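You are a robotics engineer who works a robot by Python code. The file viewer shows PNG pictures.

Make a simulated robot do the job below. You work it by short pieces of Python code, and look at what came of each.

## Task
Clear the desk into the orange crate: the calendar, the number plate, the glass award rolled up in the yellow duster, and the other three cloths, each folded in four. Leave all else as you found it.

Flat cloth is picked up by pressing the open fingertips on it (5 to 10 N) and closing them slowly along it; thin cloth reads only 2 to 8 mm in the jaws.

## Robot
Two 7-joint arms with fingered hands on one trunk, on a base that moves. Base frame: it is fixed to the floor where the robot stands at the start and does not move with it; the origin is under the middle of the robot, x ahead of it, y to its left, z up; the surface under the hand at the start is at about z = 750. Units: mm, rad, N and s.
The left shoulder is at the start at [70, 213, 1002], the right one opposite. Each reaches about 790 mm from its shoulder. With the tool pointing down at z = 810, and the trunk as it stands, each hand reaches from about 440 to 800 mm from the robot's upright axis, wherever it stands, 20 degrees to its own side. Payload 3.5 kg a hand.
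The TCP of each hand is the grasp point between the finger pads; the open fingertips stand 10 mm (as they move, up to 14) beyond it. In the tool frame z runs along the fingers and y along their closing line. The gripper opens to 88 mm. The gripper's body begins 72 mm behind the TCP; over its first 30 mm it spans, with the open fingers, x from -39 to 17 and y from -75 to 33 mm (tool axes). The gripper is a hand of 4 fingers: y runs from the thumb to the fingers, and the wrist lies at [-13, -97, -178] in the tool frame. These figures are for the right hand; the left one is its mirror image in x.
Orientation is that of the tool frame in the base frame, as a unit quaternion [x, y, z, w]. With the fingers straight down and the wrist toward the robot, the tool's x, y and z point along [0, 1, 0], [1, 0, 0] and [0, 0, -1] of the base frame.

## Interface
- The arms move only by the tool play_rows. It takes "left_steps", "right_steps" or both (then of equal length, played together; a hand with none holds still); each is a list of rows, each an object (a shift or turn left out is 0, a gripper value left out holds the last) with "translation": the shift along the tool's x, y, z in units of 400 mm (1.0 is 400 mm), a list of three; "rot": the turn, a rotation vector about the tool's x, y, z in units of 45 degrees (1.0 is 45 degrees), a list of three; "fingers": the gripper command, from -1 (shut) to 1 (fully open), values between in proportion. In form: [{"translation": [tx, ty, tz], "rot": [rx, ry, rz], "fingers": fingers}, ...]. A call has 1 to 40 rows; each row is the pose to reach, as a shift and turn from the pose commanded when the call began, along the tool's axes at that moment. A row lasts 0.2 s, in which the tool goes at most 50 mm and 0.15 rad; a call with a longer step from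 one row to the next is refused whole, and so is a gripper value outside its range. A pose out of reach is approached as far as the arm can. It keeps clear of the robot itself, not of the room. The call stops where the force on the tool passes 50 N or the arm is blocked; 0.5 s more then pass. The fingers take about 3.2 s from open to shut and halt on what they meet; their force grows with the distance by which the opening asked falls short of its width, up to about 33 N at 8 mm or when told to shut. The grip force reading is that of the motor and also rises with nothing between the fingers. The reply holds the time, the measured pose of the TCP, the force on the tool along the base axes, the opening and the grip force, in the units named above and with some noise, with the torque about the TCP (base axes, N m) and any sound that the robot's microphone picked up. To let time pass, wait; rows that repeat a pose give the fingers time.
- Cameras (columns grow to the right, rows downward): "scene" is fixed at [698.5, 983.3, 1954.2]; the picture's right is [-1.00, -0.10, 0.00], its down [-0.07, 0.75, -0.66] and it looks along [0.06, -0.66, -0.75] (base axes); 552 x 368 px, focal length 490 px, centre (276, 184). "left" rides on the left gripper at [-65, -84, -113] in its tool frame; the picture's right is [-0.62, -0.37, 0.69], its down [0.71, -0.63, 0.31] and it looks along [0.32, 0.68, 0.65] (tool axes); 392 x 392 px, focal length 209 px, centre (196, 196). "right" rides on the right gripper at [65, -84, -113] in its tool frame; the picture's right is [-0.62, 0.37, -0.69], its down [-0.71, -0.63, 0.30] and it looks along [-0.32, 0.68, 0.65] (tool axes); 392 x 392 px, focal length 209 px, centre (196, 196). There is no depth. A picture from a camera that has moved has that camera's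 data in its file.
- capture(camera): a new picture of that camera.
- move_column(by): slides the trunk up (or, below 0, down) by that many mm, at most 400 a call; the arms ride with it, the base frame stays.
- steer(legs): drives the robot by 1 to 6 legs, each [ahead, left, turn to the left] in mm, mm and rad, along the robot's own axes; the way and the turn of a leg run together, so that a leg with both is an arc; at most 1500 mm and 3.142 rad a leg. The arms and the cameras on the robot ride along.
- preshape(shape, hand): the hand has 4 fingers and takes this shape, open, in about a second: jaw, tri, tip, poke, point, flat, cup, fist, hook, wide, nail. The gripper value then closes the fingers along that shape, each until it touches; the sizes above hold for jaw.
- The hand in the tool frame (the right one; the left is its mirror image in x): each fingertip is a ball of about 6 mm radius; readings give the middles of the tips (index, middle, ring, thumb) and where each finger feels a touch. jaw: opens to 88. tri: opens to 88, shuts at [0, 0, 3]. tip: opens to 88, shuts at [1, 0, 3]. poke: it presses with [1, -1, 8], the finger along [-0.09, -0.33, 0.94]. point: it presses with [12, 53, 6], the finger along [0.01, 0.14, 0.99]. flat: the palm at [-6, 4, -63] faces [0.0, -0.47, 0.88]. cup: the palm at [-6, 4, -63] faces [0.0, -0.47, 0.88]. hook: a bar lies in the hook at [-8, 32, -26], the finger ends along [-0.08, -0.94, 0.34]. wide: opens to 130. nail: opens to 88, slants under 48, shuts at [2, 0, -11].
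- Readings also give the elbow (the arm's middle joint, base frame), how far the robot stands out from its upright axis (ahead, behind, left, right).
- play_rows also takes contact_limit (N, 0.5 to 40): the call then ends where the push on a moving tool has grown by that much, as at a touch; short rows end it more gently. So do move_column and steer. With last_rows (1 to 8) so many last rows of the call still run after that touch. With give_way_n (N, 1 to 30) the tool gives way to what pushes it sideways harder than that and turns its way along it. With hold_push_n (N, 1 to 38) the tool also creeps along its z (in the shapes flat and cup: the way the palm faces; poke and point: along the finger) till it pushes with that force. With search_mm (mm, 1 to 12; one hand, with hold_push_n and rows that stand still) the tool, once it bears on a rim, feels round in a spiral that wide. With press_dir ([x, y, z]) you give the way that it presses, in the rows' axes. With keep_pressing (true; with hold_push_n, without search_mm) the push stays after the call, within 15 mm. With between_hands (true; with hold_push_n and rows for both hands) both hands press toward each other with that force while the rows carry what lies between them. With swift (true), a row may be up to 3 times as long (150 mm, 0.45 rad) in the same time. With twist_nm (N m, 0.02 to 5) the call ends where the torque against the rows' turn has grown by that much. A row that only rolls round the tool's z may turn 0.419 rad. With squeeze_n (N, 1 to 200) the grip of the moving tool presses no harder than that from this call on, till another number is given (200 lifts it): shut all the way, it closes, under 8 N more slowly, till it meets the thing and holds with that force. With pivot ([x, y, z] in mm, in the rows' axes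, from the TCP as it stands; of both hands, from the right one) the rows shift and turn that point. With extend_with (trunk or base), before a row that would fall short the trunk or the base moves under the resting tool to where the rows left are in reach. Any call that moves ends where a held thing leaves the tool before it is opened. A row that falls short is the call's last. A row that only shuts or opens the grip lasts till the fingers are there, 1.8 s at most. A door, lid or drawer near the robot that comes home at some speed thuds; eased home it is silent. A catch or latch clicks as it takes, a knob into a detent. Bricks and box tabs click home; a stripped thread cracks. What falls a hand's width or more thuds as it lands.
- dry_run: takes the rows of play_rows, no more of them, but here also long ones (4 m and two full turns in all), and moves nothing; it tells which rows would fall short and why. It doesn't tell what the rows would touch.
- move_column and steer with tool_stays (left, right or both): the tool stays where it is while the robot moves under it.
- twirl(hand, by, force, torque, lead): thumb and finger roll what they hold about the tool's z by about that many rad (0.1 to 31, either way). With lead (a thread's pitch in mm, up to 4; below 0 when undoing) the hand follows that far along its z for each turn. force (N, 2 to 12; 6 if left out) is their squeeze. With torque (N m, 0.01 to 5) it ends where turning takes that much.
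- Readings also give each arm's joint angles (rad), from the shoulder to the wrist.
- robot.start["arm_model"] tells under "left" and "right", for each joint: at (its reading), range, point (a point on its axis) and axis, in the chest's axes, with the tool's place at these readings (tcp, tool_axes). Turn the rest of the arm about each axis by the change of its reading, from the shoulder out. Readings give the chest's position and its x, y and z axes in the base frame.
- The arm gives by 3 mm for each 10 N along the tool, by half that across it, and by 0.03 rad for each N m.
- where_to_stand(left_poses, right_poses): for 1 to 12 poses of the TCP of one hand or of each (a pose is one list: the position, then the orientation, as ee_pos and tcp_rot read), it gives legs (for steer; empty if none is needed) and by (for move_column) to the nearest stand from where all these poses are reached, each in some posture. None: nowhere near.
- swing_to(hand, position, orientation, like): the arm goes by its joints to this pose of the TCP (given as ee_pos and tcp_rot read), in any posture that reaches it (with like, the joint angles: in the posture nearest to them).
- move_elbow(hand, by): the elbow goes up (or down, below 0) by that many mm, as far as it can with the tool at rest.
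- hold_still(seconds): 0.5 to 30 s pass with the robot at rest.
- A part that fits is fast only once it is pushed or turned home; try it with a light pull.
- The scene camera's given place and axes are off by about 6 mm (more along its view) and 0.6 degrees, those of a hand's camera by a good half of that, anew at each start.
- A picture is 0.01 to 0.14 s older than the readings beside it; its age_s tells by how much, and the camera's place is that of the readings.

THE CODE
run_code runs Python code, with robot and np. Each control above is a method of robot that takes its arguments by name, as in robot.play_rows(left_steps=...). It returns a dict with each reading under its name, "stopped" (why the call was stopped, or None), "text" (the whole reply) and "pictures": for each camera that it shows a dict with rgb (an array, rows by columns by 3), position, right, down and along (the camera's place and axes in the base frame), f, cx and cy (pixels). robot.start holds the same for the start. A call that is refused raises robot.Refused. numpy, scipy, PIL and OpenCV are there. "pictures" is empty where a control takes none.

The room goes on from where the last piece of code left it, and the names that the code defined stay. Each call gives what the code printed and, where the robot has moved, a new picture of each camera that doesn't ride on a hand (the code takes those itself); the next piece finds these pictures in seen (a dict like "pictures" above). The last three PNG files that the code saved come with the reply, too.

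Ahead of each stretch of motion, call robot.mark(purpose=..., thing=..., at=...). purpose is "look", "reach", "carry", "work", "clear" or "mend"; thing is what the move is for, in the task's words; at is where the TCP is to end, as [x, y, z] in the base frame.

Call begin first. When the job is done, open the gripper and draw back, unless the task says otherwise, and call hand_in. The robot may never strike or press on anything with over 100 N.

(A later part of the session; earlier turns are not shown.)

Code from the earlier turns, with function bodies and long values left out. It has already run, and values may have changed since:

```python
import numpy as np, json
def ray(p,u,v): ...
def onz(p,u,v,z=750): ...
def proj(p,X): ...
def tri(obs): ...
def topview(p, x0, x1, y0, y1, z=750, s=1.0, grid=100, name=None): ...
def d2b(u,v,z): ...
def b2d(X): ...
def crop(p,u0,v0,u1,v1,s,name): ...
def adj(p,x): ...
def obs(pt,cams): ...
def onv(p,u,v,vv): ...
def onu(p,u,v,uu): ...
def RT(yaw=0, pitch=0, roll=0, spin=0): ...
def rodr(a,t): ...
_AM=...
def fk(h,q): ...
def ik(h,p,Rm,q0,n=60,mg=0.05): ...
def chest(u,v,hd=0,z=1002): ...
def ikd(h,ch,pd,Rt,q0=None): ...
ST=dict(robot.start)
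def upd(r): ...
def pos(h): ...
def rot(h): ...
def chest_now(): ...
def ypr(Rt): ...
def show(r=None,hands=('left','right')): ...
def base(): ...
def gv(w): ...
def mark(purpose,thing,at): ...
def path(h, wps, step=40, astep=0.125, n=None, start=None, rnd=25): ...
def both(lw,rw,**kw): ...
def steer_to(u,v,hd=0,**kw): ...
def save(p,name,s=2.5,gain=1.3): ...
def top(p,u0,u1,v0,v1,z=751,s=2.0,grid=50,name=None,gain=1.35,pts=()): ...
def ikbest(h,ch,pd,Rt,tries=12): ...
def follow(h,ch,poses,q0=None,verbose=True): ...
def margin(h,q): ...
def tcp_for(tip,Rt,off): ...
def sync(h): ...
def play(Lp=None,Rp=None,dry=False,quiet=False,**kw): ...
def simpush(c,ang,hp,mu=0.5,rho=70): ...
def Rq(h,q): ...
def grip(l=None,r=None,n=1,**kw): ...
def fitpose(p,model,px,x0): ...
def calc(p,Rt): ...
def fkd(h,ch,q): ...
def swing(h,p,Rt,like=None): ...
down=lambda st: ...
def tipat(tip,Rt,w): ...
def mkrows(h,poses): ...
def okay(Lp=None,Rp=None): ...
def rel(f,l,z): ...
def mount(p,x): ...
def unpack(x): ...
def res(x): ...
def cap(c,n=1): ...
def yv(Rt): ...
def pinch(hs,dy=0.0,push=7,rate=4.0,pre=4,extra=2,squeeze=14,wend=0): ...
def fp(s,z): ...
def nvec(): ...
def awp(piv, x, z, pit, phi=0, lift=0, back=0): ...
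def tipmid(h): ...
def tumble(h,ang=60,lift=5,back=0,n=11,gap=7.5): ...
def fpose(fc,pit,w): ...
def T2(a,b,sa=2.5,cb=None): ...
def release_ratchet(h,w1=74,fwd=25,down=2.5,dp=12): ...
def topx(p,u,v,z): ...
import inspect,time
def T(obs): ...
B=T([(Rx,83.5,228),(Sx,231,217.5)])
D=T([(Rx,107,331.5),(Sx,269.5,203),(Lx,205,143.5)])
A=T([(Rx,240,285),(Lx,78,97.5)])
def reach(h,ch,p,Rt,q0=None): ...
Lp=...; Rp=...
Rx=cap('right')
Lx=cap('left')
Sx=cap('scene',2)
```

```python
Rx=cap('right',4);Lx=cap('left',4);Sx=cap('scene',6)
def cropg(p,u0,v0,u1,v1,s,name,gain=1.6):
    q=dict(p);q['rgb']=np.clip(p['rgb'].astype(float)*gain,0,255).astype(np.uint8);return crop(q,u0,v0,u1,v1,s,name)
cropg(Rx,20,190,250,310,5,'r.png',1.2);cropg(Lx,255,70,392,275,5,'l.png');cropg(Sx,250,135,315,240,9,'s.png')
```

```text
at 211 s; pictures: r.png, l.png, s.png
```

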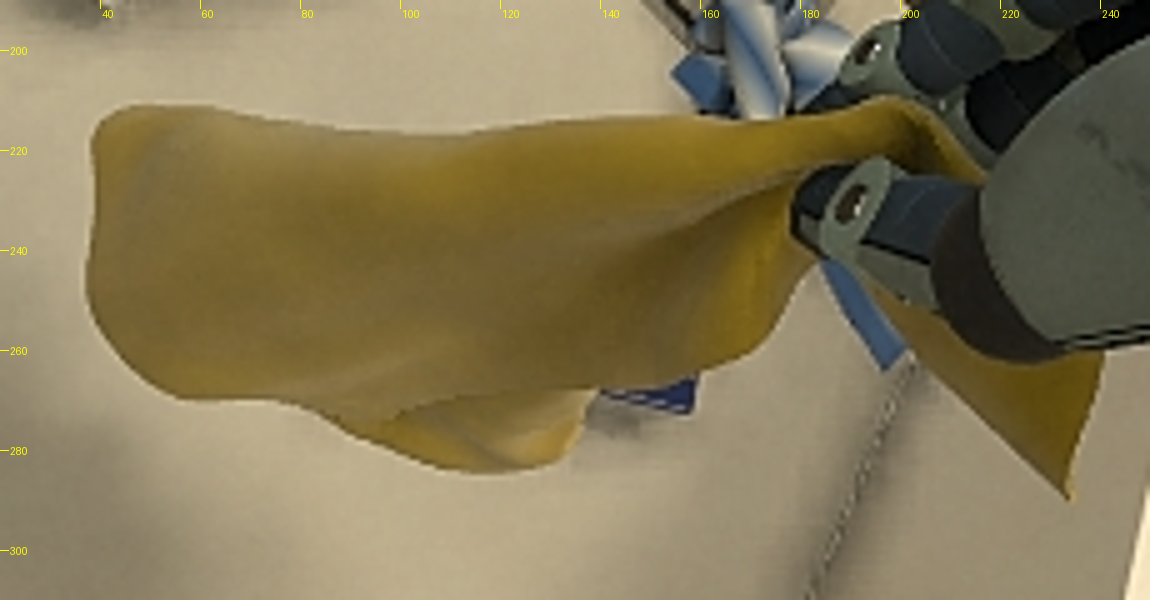

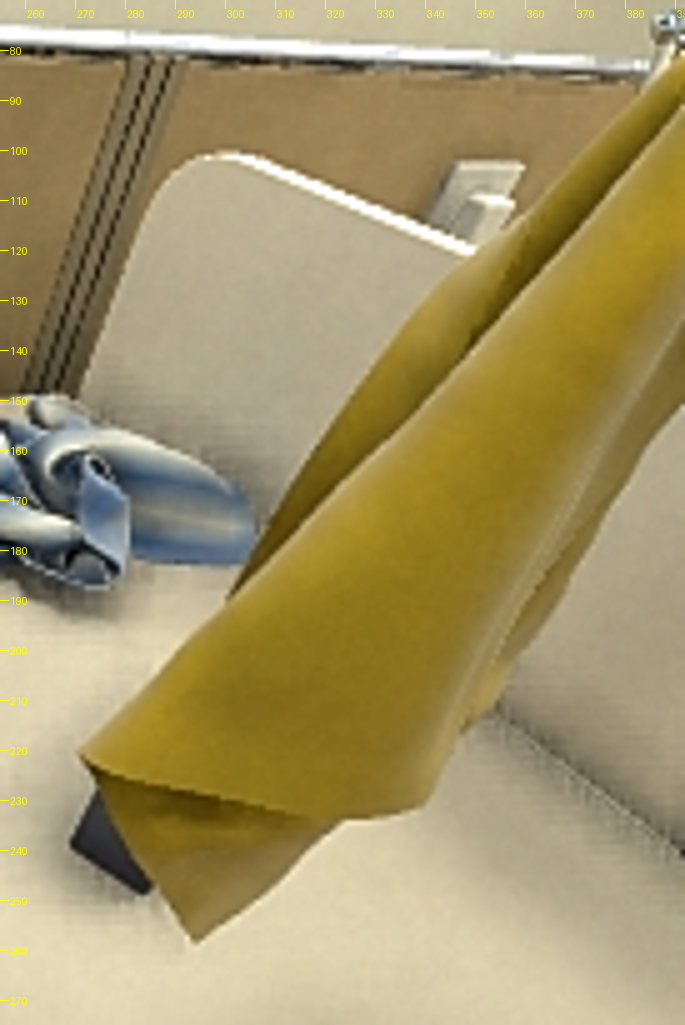

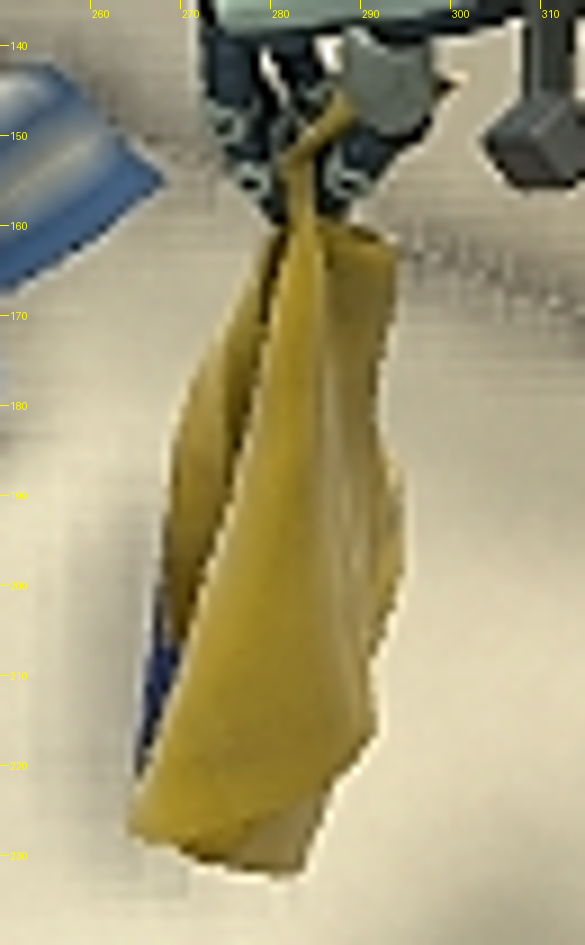

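```python
mark('mend','yellow duster',(640,455,1095))
Rp=path('right',[((640,455,1095),RT(75),None)])
print(len(Rp),okay(None,Rp))
r=play(None,Rp)
Rx=cap('right',3);Lx=cap('left',3);Sx=cap('scene',4)
cropg(Rx,20,190,250,310,5,'r.png',1.2);cropg(Lx,230,70,392,285,5,'l.png');cropg(Sx,245,135,320,245,9,'s.png')
```

```text
dry 12 every row is in reach
right fingertips at the last pose, as now bent (base frame): [[767.0, 178.0, 1092.0], [779.0, 170.0, 1093.0], [788.0, 158.0, 1095.0], [766.0, 167.0, 1094.0]]
12 True
stopped: None | t 214.3 | ["right joints allow a turn about the tool's z of: [1.745, -1.571]"]
right pos [ 640.   455.5 1095.2] ypr [74.7 -0.3  0. ] F [ 0.2  0.3 -0.2] w 3.6 g 14.0 q [2.37, 0.3, 1.05, 1.57, 0.5, -0.66, -1.15] elb [ 432.8  146.9 1326.1]
at 214 s; pictures: scene, r.png, l.png, s.png
```

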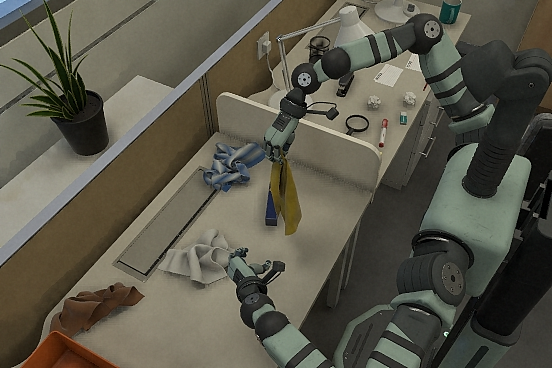

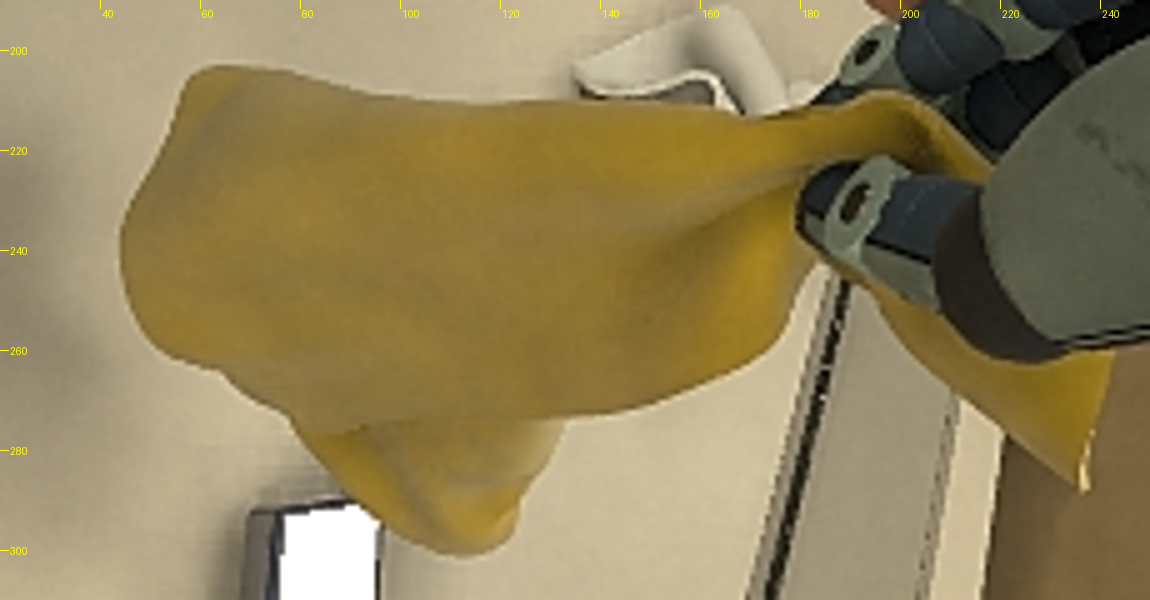

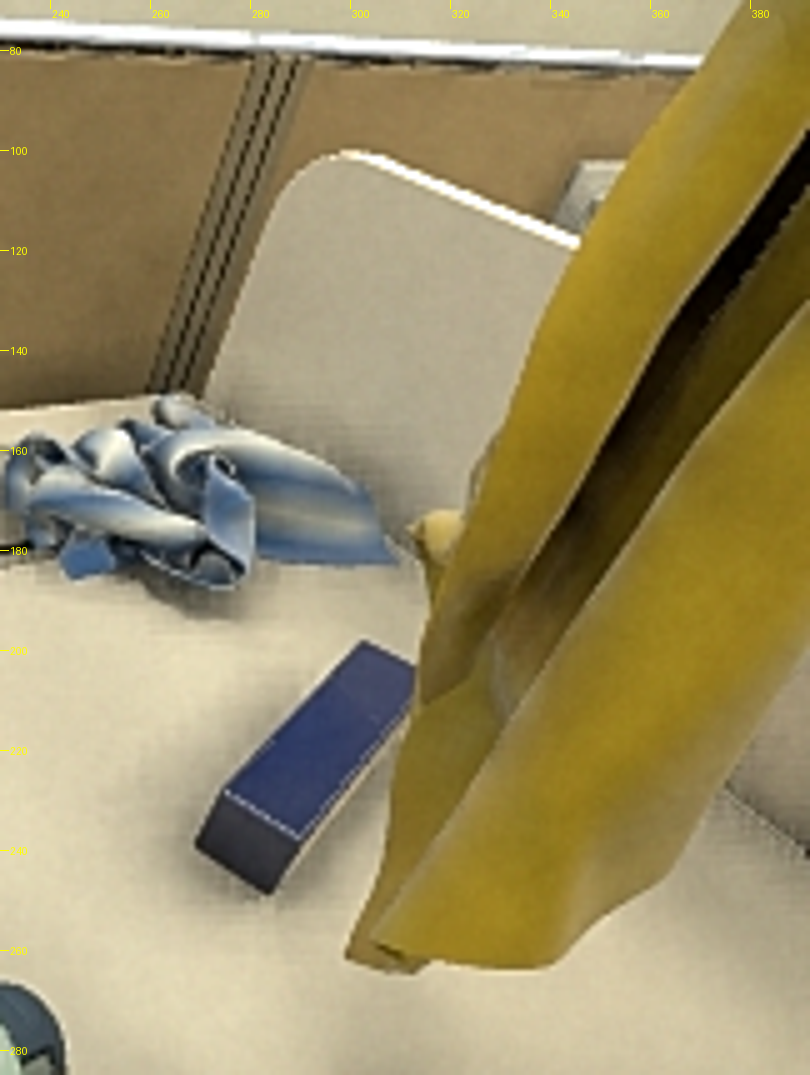

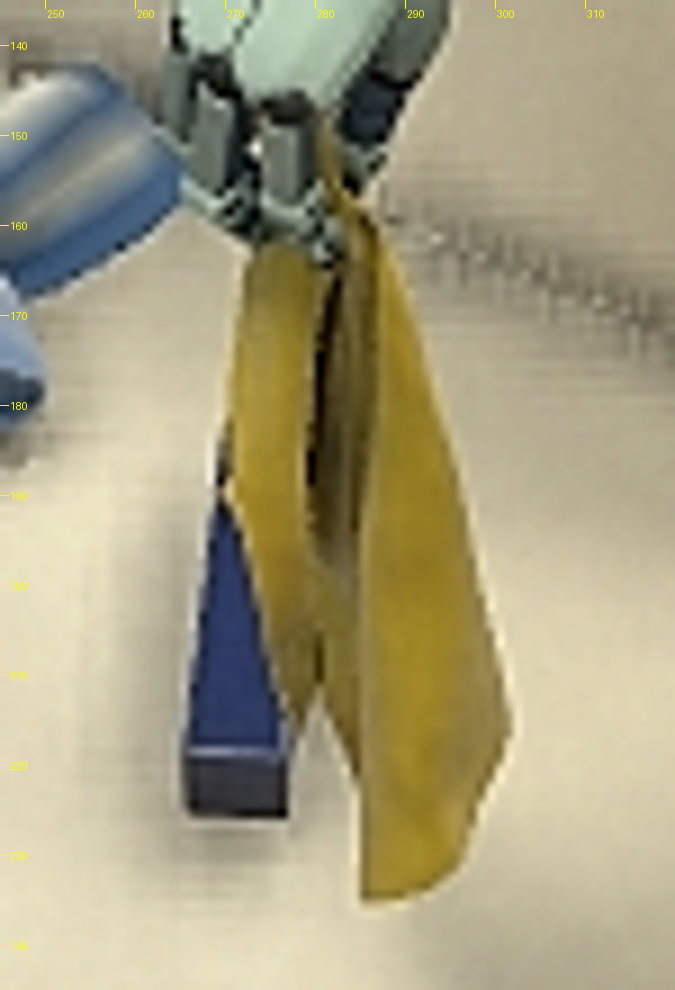

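```python
def epi(pa,pta,pb,poly):
    # point in picture a, matched to a polyline in picture b
    poly=np.array(poly,float);best=None
    for i in range(len(poly)-1):
        for t in np.linspace(0,1,40):
            q=poly[i]*(1-t)+poly[i+1]*t
            X,e=tri([(pa,*pta),(pb,*q)]);s=np.linalg.norm(e[0])+np.linalg.norm(e[1])
            if best is None or s<best[0]: best=(s,b2d(X),q)
    print(np.round(best[1],1),'err %.1f'%best[0],np.round(best[2],1));return best[1]
B=T([(Lx,314.3,212),(Sx,277.7,217)])
eR=[(314.3,212),(324.5,205.5),(330,195),(345,168),(362,138),(392,98)]
eL=[(314.3,212),(314,203),(319,185),(328,163),(337,137),(350,112)]
for pt in [(280.5,209),(279.7,200),(278.8,190),(279.3,175)]: epi(Sx,pt,Lx,eR)
for pt in [(275.5,209),(272.8,200),(269.5,189)]: epi(Sx,pt,Lx,eL)
T([(Lx,305,258),(Sx,285.2,235)])
cropg(Lx,295,150,365,230,12,'l.png',2);cropg(Sx,262,180,295,225,20,'s.png',1.8)
```

```text
[628.8 495.3 911.3] [[-0.2, -0.2], [0.1, 0.0]]
[637.2 464.7 906. ] err 0.0 [323.7 206. ]
[641.7 460.9 938. ] err 0.0 [335.8 184.6]
[646.2 457.6 973.3] err 0.0 [350.7 158. ]
[670.7 409.4 971.4] err 0.0 [357.2 146.5]
[646.5 475.5 912.5] err 0.0 [315.  199.3]
[653.9 476.6 948. ] err 0.0 [323.4 174.3]
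[ 655.1  490.5 1006.9] err 0.0 [341.3 128.7]
[603.5 499.3 850. ] [[-0.2, -0.2], [0.1, 0.1]]
at 214 s; pictures: l.png, s.png
```

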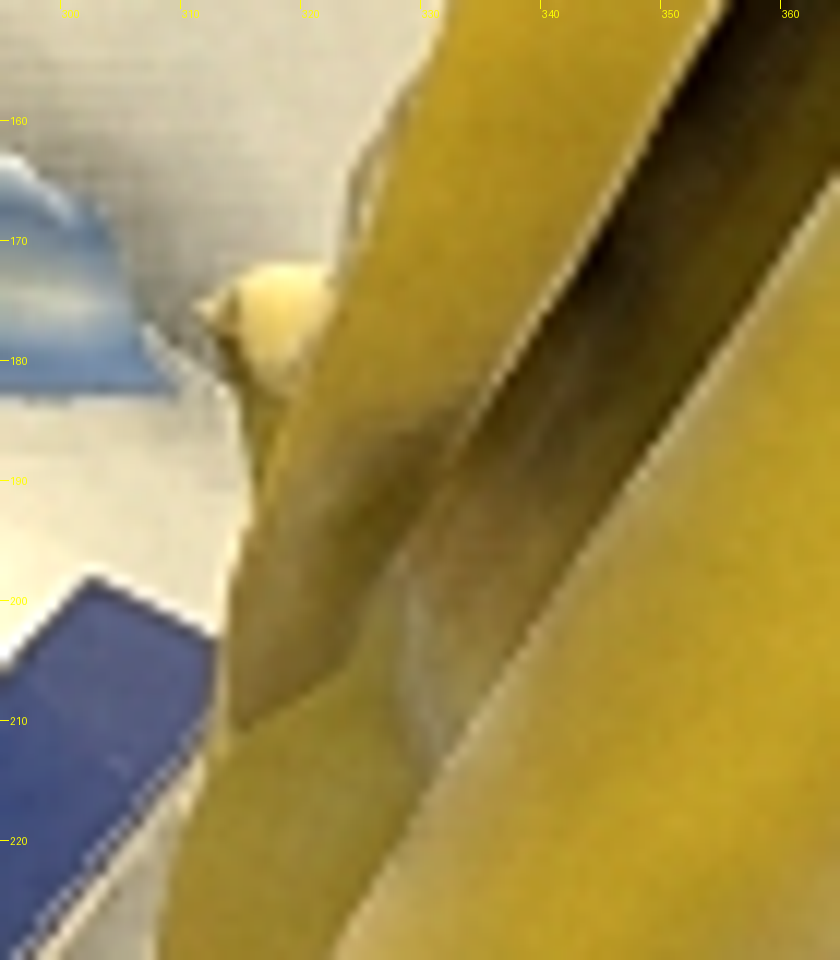

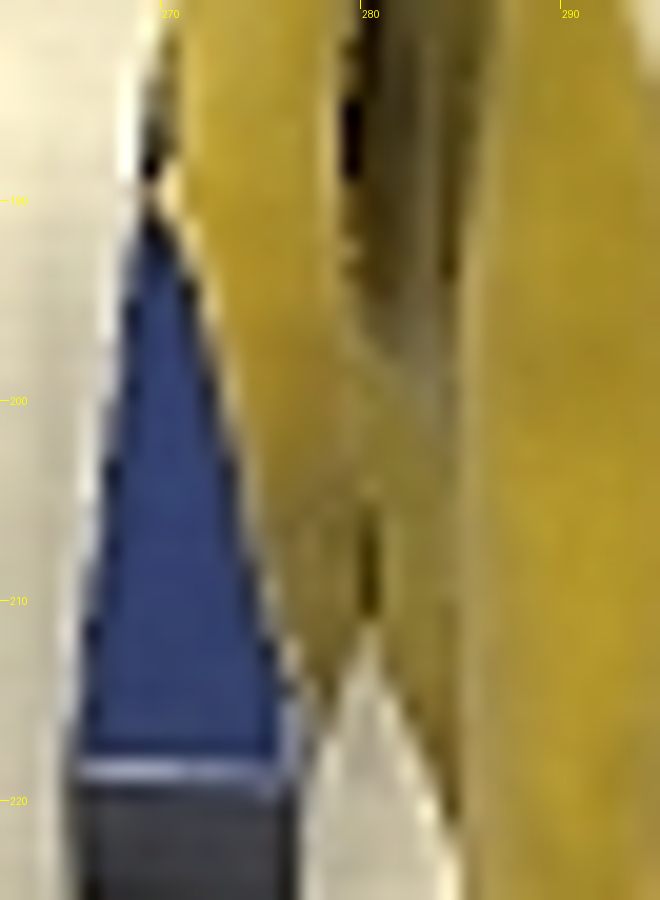

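```python
Rg=RT(15,0,-70);zd=b2d(Rg.apply([0,0,100]))/100;yd=b2d(Rg.apply([0,100,0]))/100
G=np.array([635,476,928.])+10*yd
mark('reach','yellow duster',G)
Lp=path('left',[(G-55*zd,Rg,gv(28))],step=25)
print(len(Lp),okay(Lp,None))
r=play(Lp,None)
Lx=cap('left',3);Sx=cap('scene',4);Rx=cap('right',2)
save(Lx,'l.png');cropg(Sx,245,160,320,260,9,'s.png');save(Rx,'r.png')
print(proj(Lx,d2b(*B)),proj(Sx,d2b(*B)),tipmid('left'))
```

```text
dry 8 every row is in reach
left fingertips at the last pose, as now bent (base frame): [[818.0, 231.0, 951.0], [819.0, 236.0, 938.0], [820.0, 243.0, 926.0], [757.0, 241.0, 946.0]]
8 True
stopped: None | t 216.3 | ["left joints allow a turn about the tool's z of: [3.665, -4.014]"]
left pos [631.9 528.9 947.9] ypr [ 15.2   0.1 -70.1] F [-0.3 -0.2  0. ] w 27.3 g 0.1 q [1.79, 1.1, 0.68, 2.27, -0.47, 0.44, -0.47] elb [ 372.4  891.4 1139.1]
[227.4 275.1] [277.8 217. ] (array([651.4, 532.1, 945.3]), array([612.8, 520.2, 947.2]))
at 216 s; pictures: scene, l.png, s.png, r.png
```

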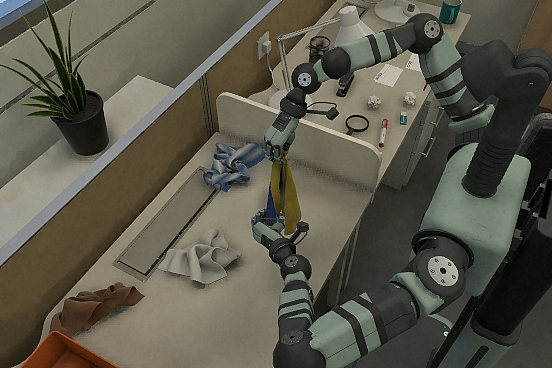

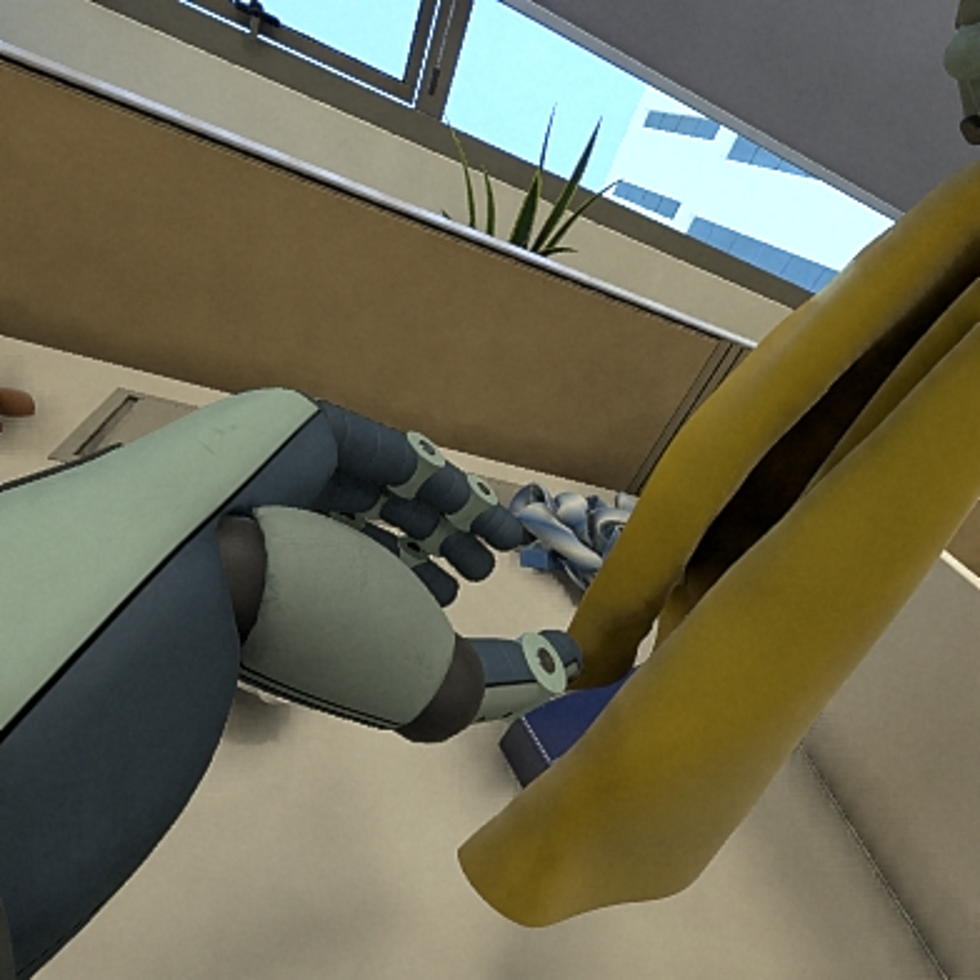

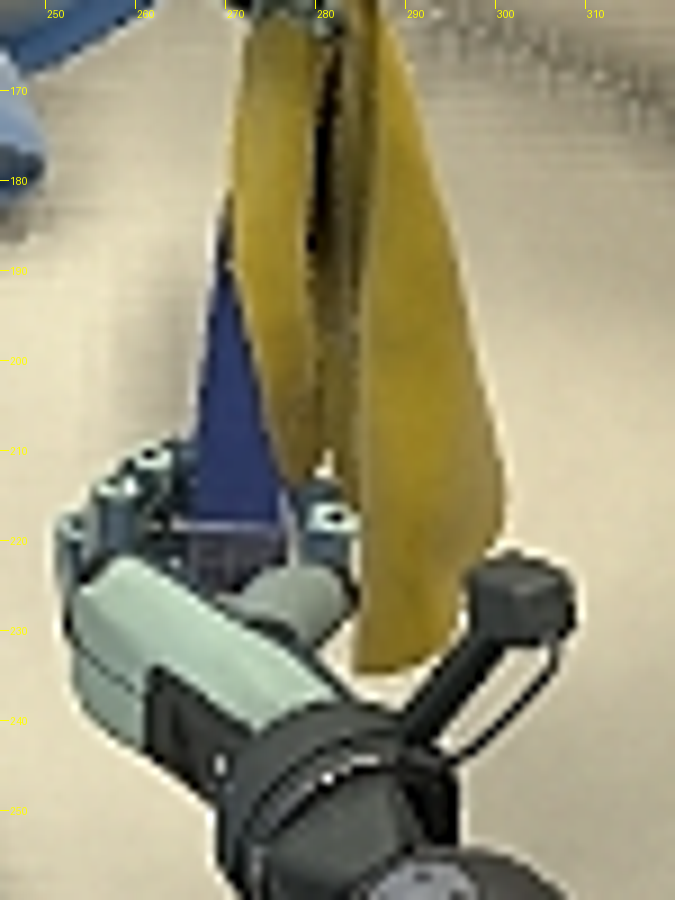

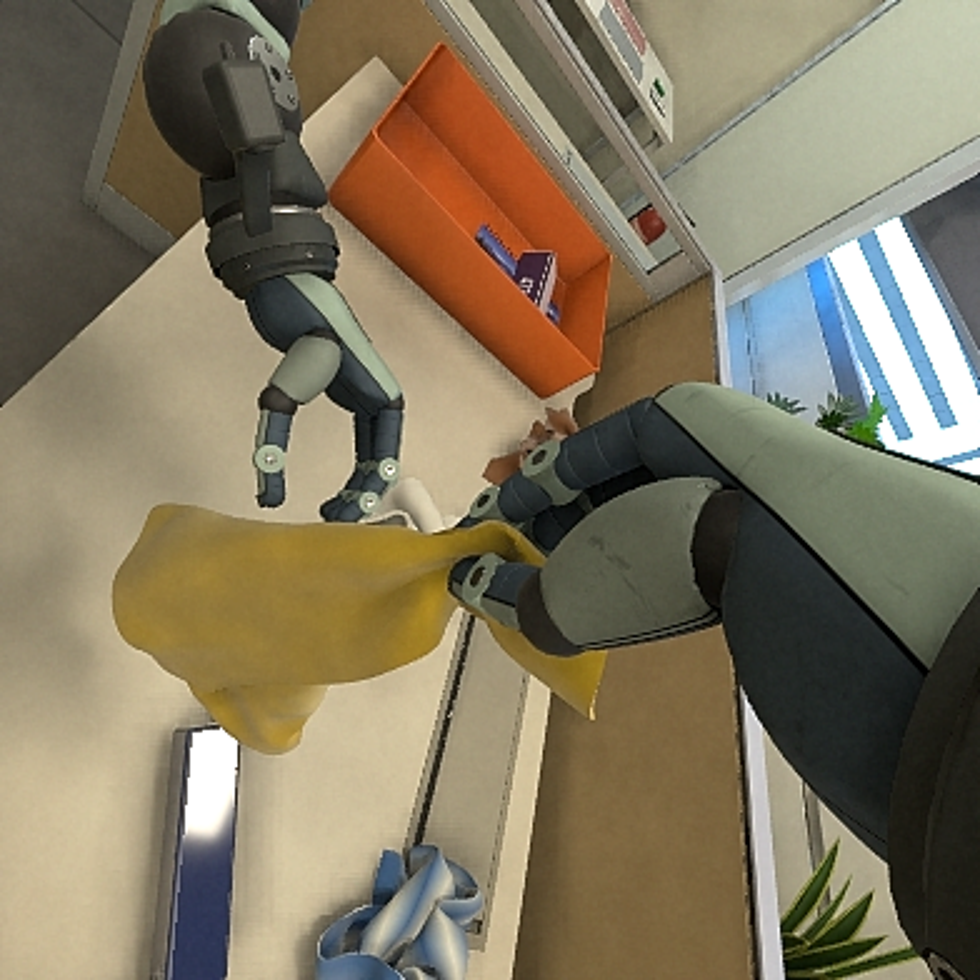

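```python
Lp=path('left',[(G,Rg,gv(28))],step=14)
r=play(Lp,None)
Lx=cap('left',2);cropg(Lx,150,160,330,340,5,'l0.png')
r=grip(l=-1,n=2,squeeze_n=14)
Lx=cap('left',2);Sx=cap('scene',4)
cropg(Lx,150,160,330,340,5,'l.png');cropg(Sx,245,160,320,260,9,'s.png')
```

```text
stopped: None | t 218.1 | ["left joints allow a turn about the tool's z of: [3.665, -4.014]"]
left pos [645.  478.  928.2] ypr [ 15.2   0.2 -70. ] F [-0.6 -0.1 -0.2] w 27.3 g 0.0 q [1.65, 0.89, 0.77, 2.18, -0.56, 0.58, -0.48] elb [ 424.5  852.6 1122.9]
stopped: None | t 220.7 | ["left joints allow a turn about the tool's z of: [3.665, -4.014]"]
left pos [644.7 478.3 928.3] ypr [ 15.1   0.2 -70.1] F [-0.7 -0.3  0.1] w 0.0 g 13.3 q [1.65, 0.89, 0.77, 2.18, -0.56, 0.58, -0.48] elb [ 424.5  852.6 1122.9]
[[-3.4, 5.6, 4.0], [9.4, -0.1, 3.9], [22.6, -2.3, 0.0], [1.1, -3.7, 3.0]] None [0.02, -0.05, 0.12]
at 221 s; pictures: scene, l0.png, l.png, s.png
```

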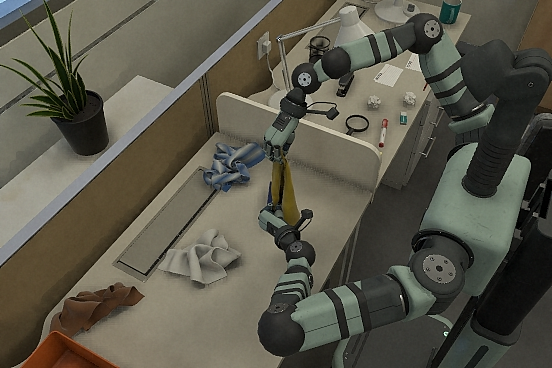

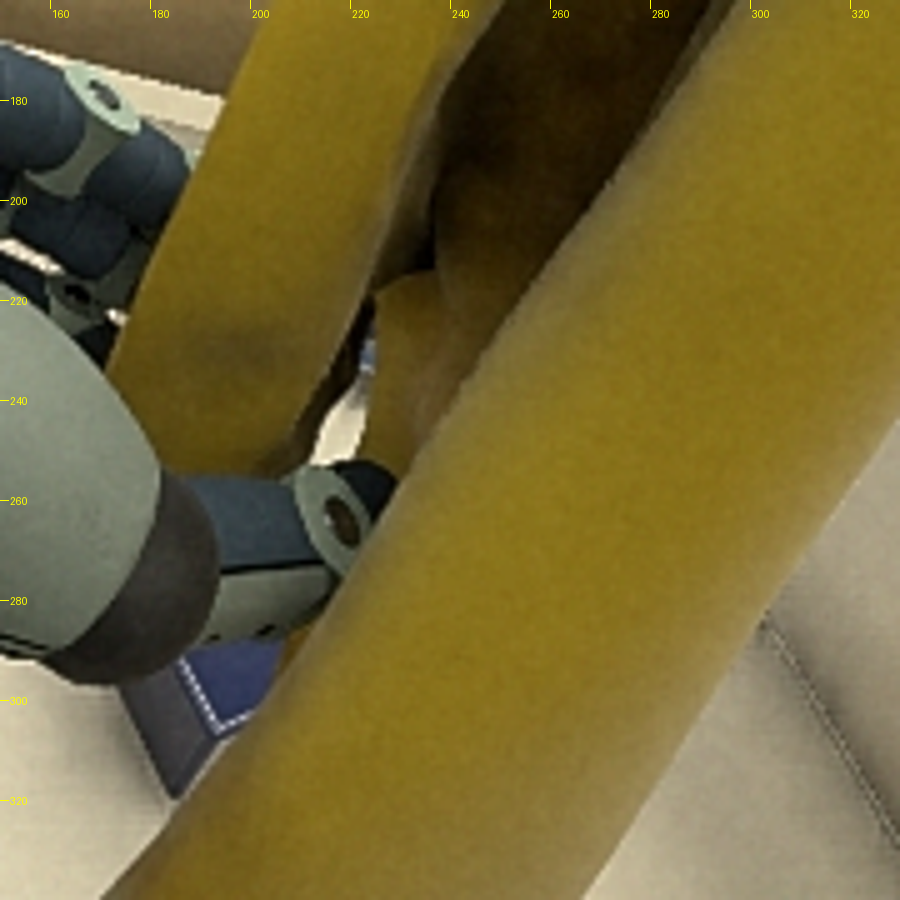

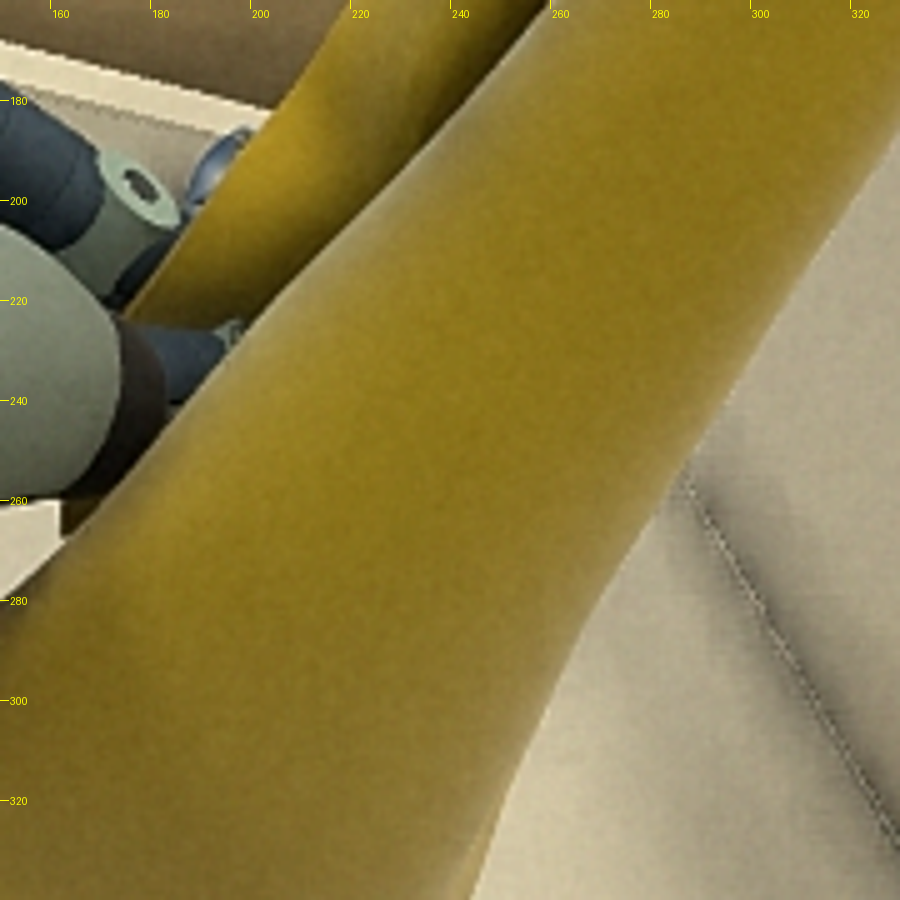

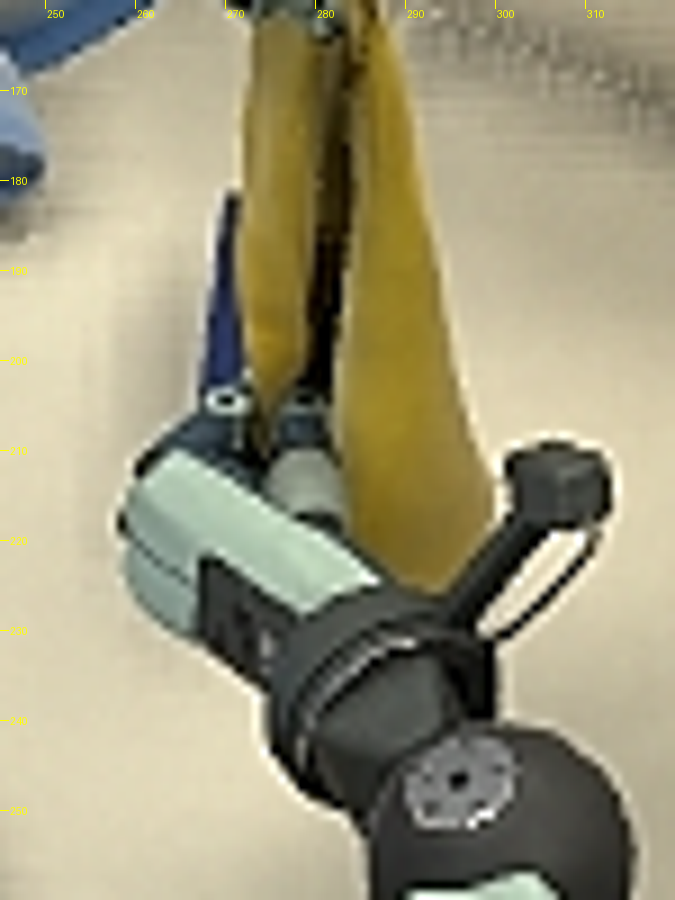

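```python
mark('mend','yellow duster',(640,625,1050))
Lp,Rp=both([((645,545,940),RT(10,0,-60),None,22),((640,625,1050),RT(0,0,-20),None,22)],[((640,440,1055),RT(0),None)])
d=[np.linalg.norm(a[0]-b[0]) for a,b in zip(Lp,Rp)];print(np.round(d))
print(len(Lp),okay(Lp,Rp))
r=play(Lp,Rp)
Lx=cap('left',2);Sx=cap('scene',4);Rx=cap('right',2)
save(Lx,'l.png');cropg(Sx,200,130,360,290,6,'s.png');save(Rx,'r.png')
```

```text
[167. 166. 167. 168. 163. 159. 157. 159. 165. 173. 181. 185.]
dry 12 every row is in reach
left fingertips at the last pose, as now bent (base frame): [[836.0, 318.0, 1047.0], [837.0, 332.0, 1043.0], [841.0, 346.0, 1042.0], [831.0, 326.0, 1046.0]]
right fingertips at the last pose, as now bent (base frame): [[770.0, 158.0, 1052.0], [764.0, 143.0, 1053.0], [756.0, 132.0, 1055.0], [759.0, 155.0, 1055.0]]
12 True
stopped: None | t 223.6 | ["left joints allow a turn about the tool's z of: [4.014, -4.189]", "right joints allow a turn about the tool's z of: [0.524, -3.142]"]
left pos [ 640.2  621.7 1050.6] ypr [ -0.5  -0.2 -20.3] F [  0.3 -11.8  -1.2] w 0.0 g 14.1 q [2.66, 0.93, 0.71, 2.1, 0.76, -0.1, -0.3] elb [ 329.4  862.2 1288.1]
right pos [ 639.4  445.9 1056.2] ypr [0.6 0.4 0.8] F [-0.1 12.3  0.9] w 3.5 g 14.1 q [2.46, 0.04, 1.13, 1.78, 1.09, -0.14, 0.15] elb [ 417.5  224.1 1351.1]
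at 224 s; pictures: scene, l.png, s.png, r.png
```

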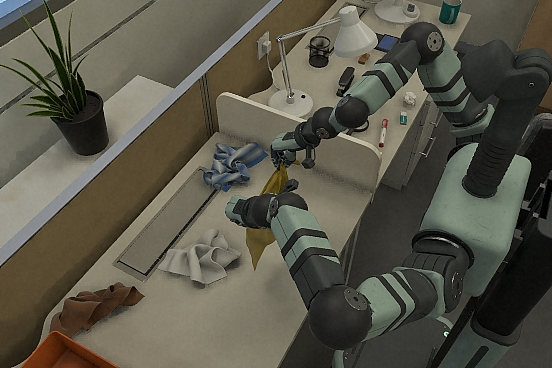

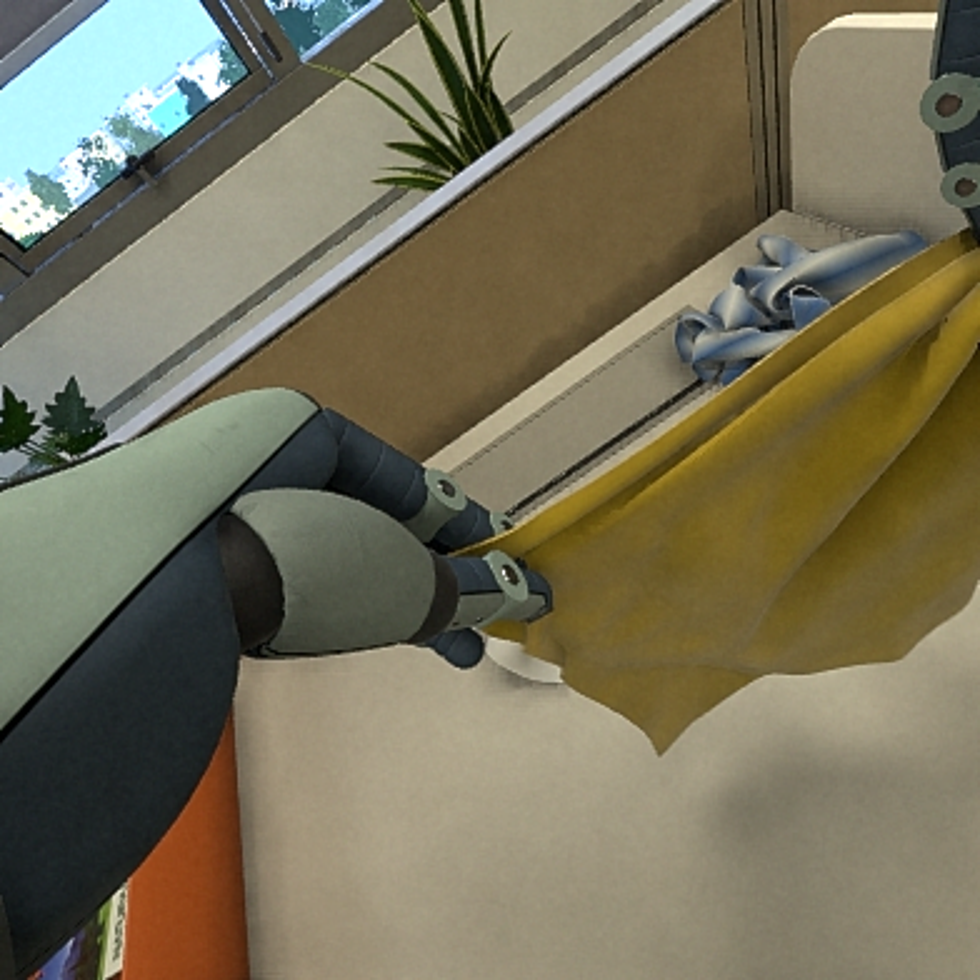

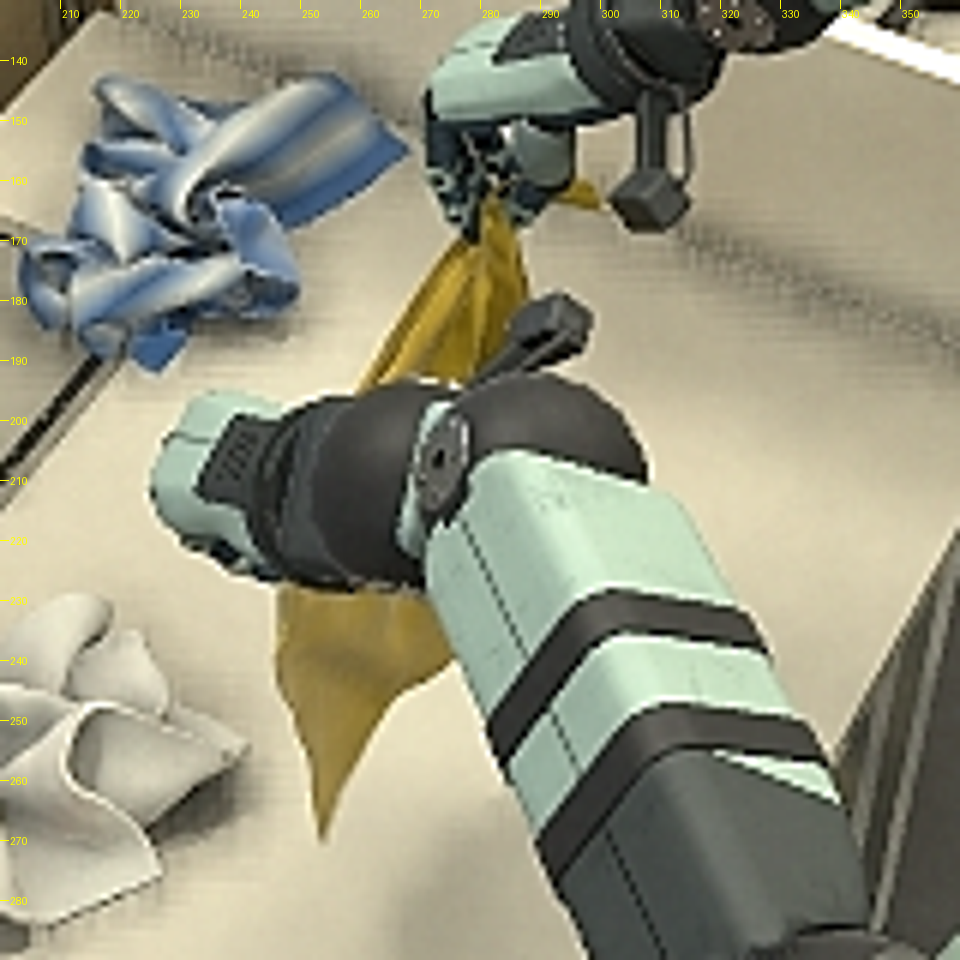

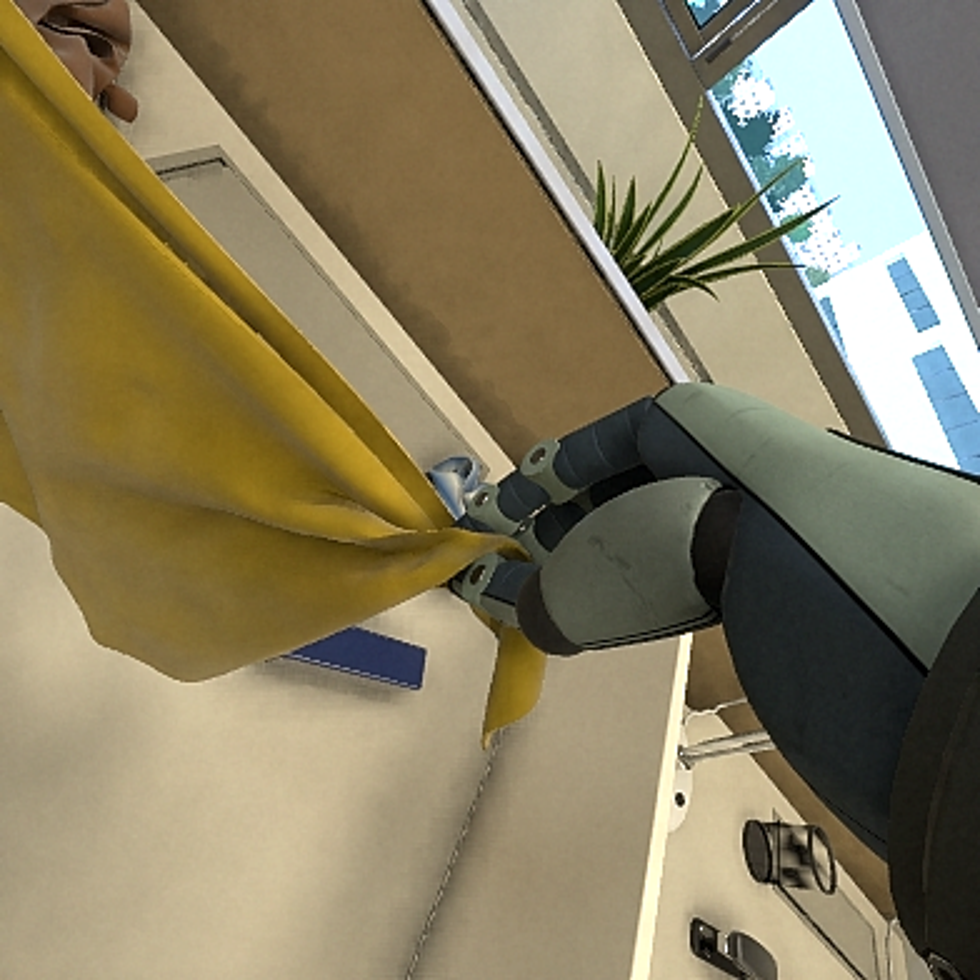

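```python
mark('mend','yellow duster',(640,500,950))
Lp,Rp=both([((640,615,1105),RT(0,0,0),None)],[((640,470,1030),RT(0,0,25),None,22),((640,545,965),RT(0,0,65),None,22)])
d=[np.linalg.norm(a[0]-b[0]) for a,b in zip(Lp,Rp)];print(np.round(d))
print(len(Lp),okay(Lp,Rp))
```

```text
[172. 165. 160. 154. 148. 144. 142. 144. 148. 154. 157.]
left cmd off [ 1.1  4.  -1. ]
right cmd off [ 0.7 -5.7 -1.3]
dry 11 every row is in reach
left fingertips at the last pose, as now bent (base frame): [[832.0, 308.0, 1100.0], [832.0, 324.0, 1101.0], [836.0, 338.0, 1105.0], [827.0, 315.0, 1102.0]]
right fingertips at the last pose, as now bent (base frame): [[811.0, 253.0, 968.0], [809.0, 246.0, 953.0], [802.0, 240.0, 943.0], [801.0, 251.0, 963.0]]
11 True
at 224 s; pictures: scene
```

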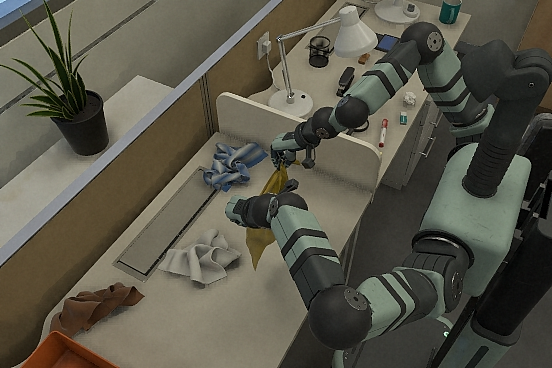

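```python
r=play(Lp,Rp)
Rp=path('right',[((640,545,965),RT(0,0,65),gv(45)),((640,480,935),RT(0,0,68),gv(45),14)],n=8)
Rp=[(pos('right'),rot('right'),gv(45))]*2+Rp
print(Rp[0],len(Rp))
```

```text
left cmd off [ 1.   3.7 -1. ]
right cmd off [ 0.7 -5.7 -1.3]
stopped: None | t 228.9 | ["left joints allow a turn about the tool's z of: [4.189, -1.571]", "right joints allow a turn about the tool's z of: [4.014, -3.665]"]
left pos [ 640.   613.9 1103.8] ypr [ 0.3 -0.1  0.3] F [-0.1 -1.2 -4.2] w 0.0 g 14.2 q [2.78, 0.58, 0.77, 2.01, 0.97, -0.23, -0.26] elb [ 333.2  781.3 1361.8]
right pos [640.1 543.7 965. ] ypr [-0.6 -0.2 64.7] F [0.6 1.8 4.5] w 3.6 g 14.0 q [1.72, 0.42, 1.07, 1.98, -0.05, 0.62, -0.06] elb [ 499.9  114.4 1157.9]
(array([640.1, 543.7, 965. ]), Rotation.from_matrix(array([[ 0.2,  0.9,  0.4],
                            [ 0.4, -0.4,  0.8],
                            [ 0.9, -0. , -0.4]])), 0.022727272727272707) 10
at 229 s; pictures: scene
```

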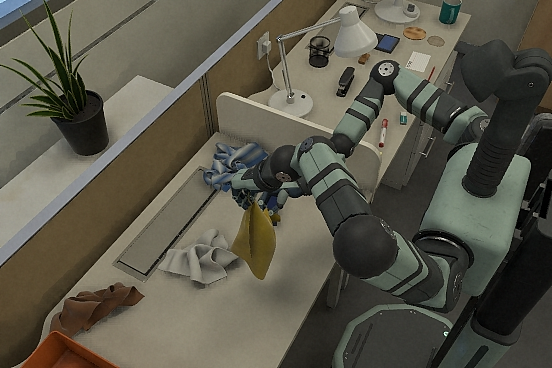

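```python
Rp=path('right',[((640,480,935),RT(0,0,68),gv(45))],n=5)
Rp=[(pos('right'),rot('right'),gv(45))]*3+[(p,R_,gv(45)) for p,R_,g in Rp]
r=play(None,Rp)
Lx=cap('left',2);Sx=cap('scene',4);Rx=cap('right',2)
save(Lx,'l.png');cropg(Sx,200,150,330,300,6,'s.png');save(Rx,'r.png')
```

```text
stopped: None | t 232.3 | ["right joints allow a turn about the tool's z of: [4.014, -3.491]"]
right pos [640.7 479.  935.6] ypr [ 0.1 -0.  67.5] F [0.8 0.7 0.4] w 44.4 g 0.0 q [1.63, 0.62, 0.97, 2.02, -0.28, 0.48, -0.31] elb [ 475.3   57.4 1127.1]
at 232 s; pictures: scene, l.png, s.png, r.png
```

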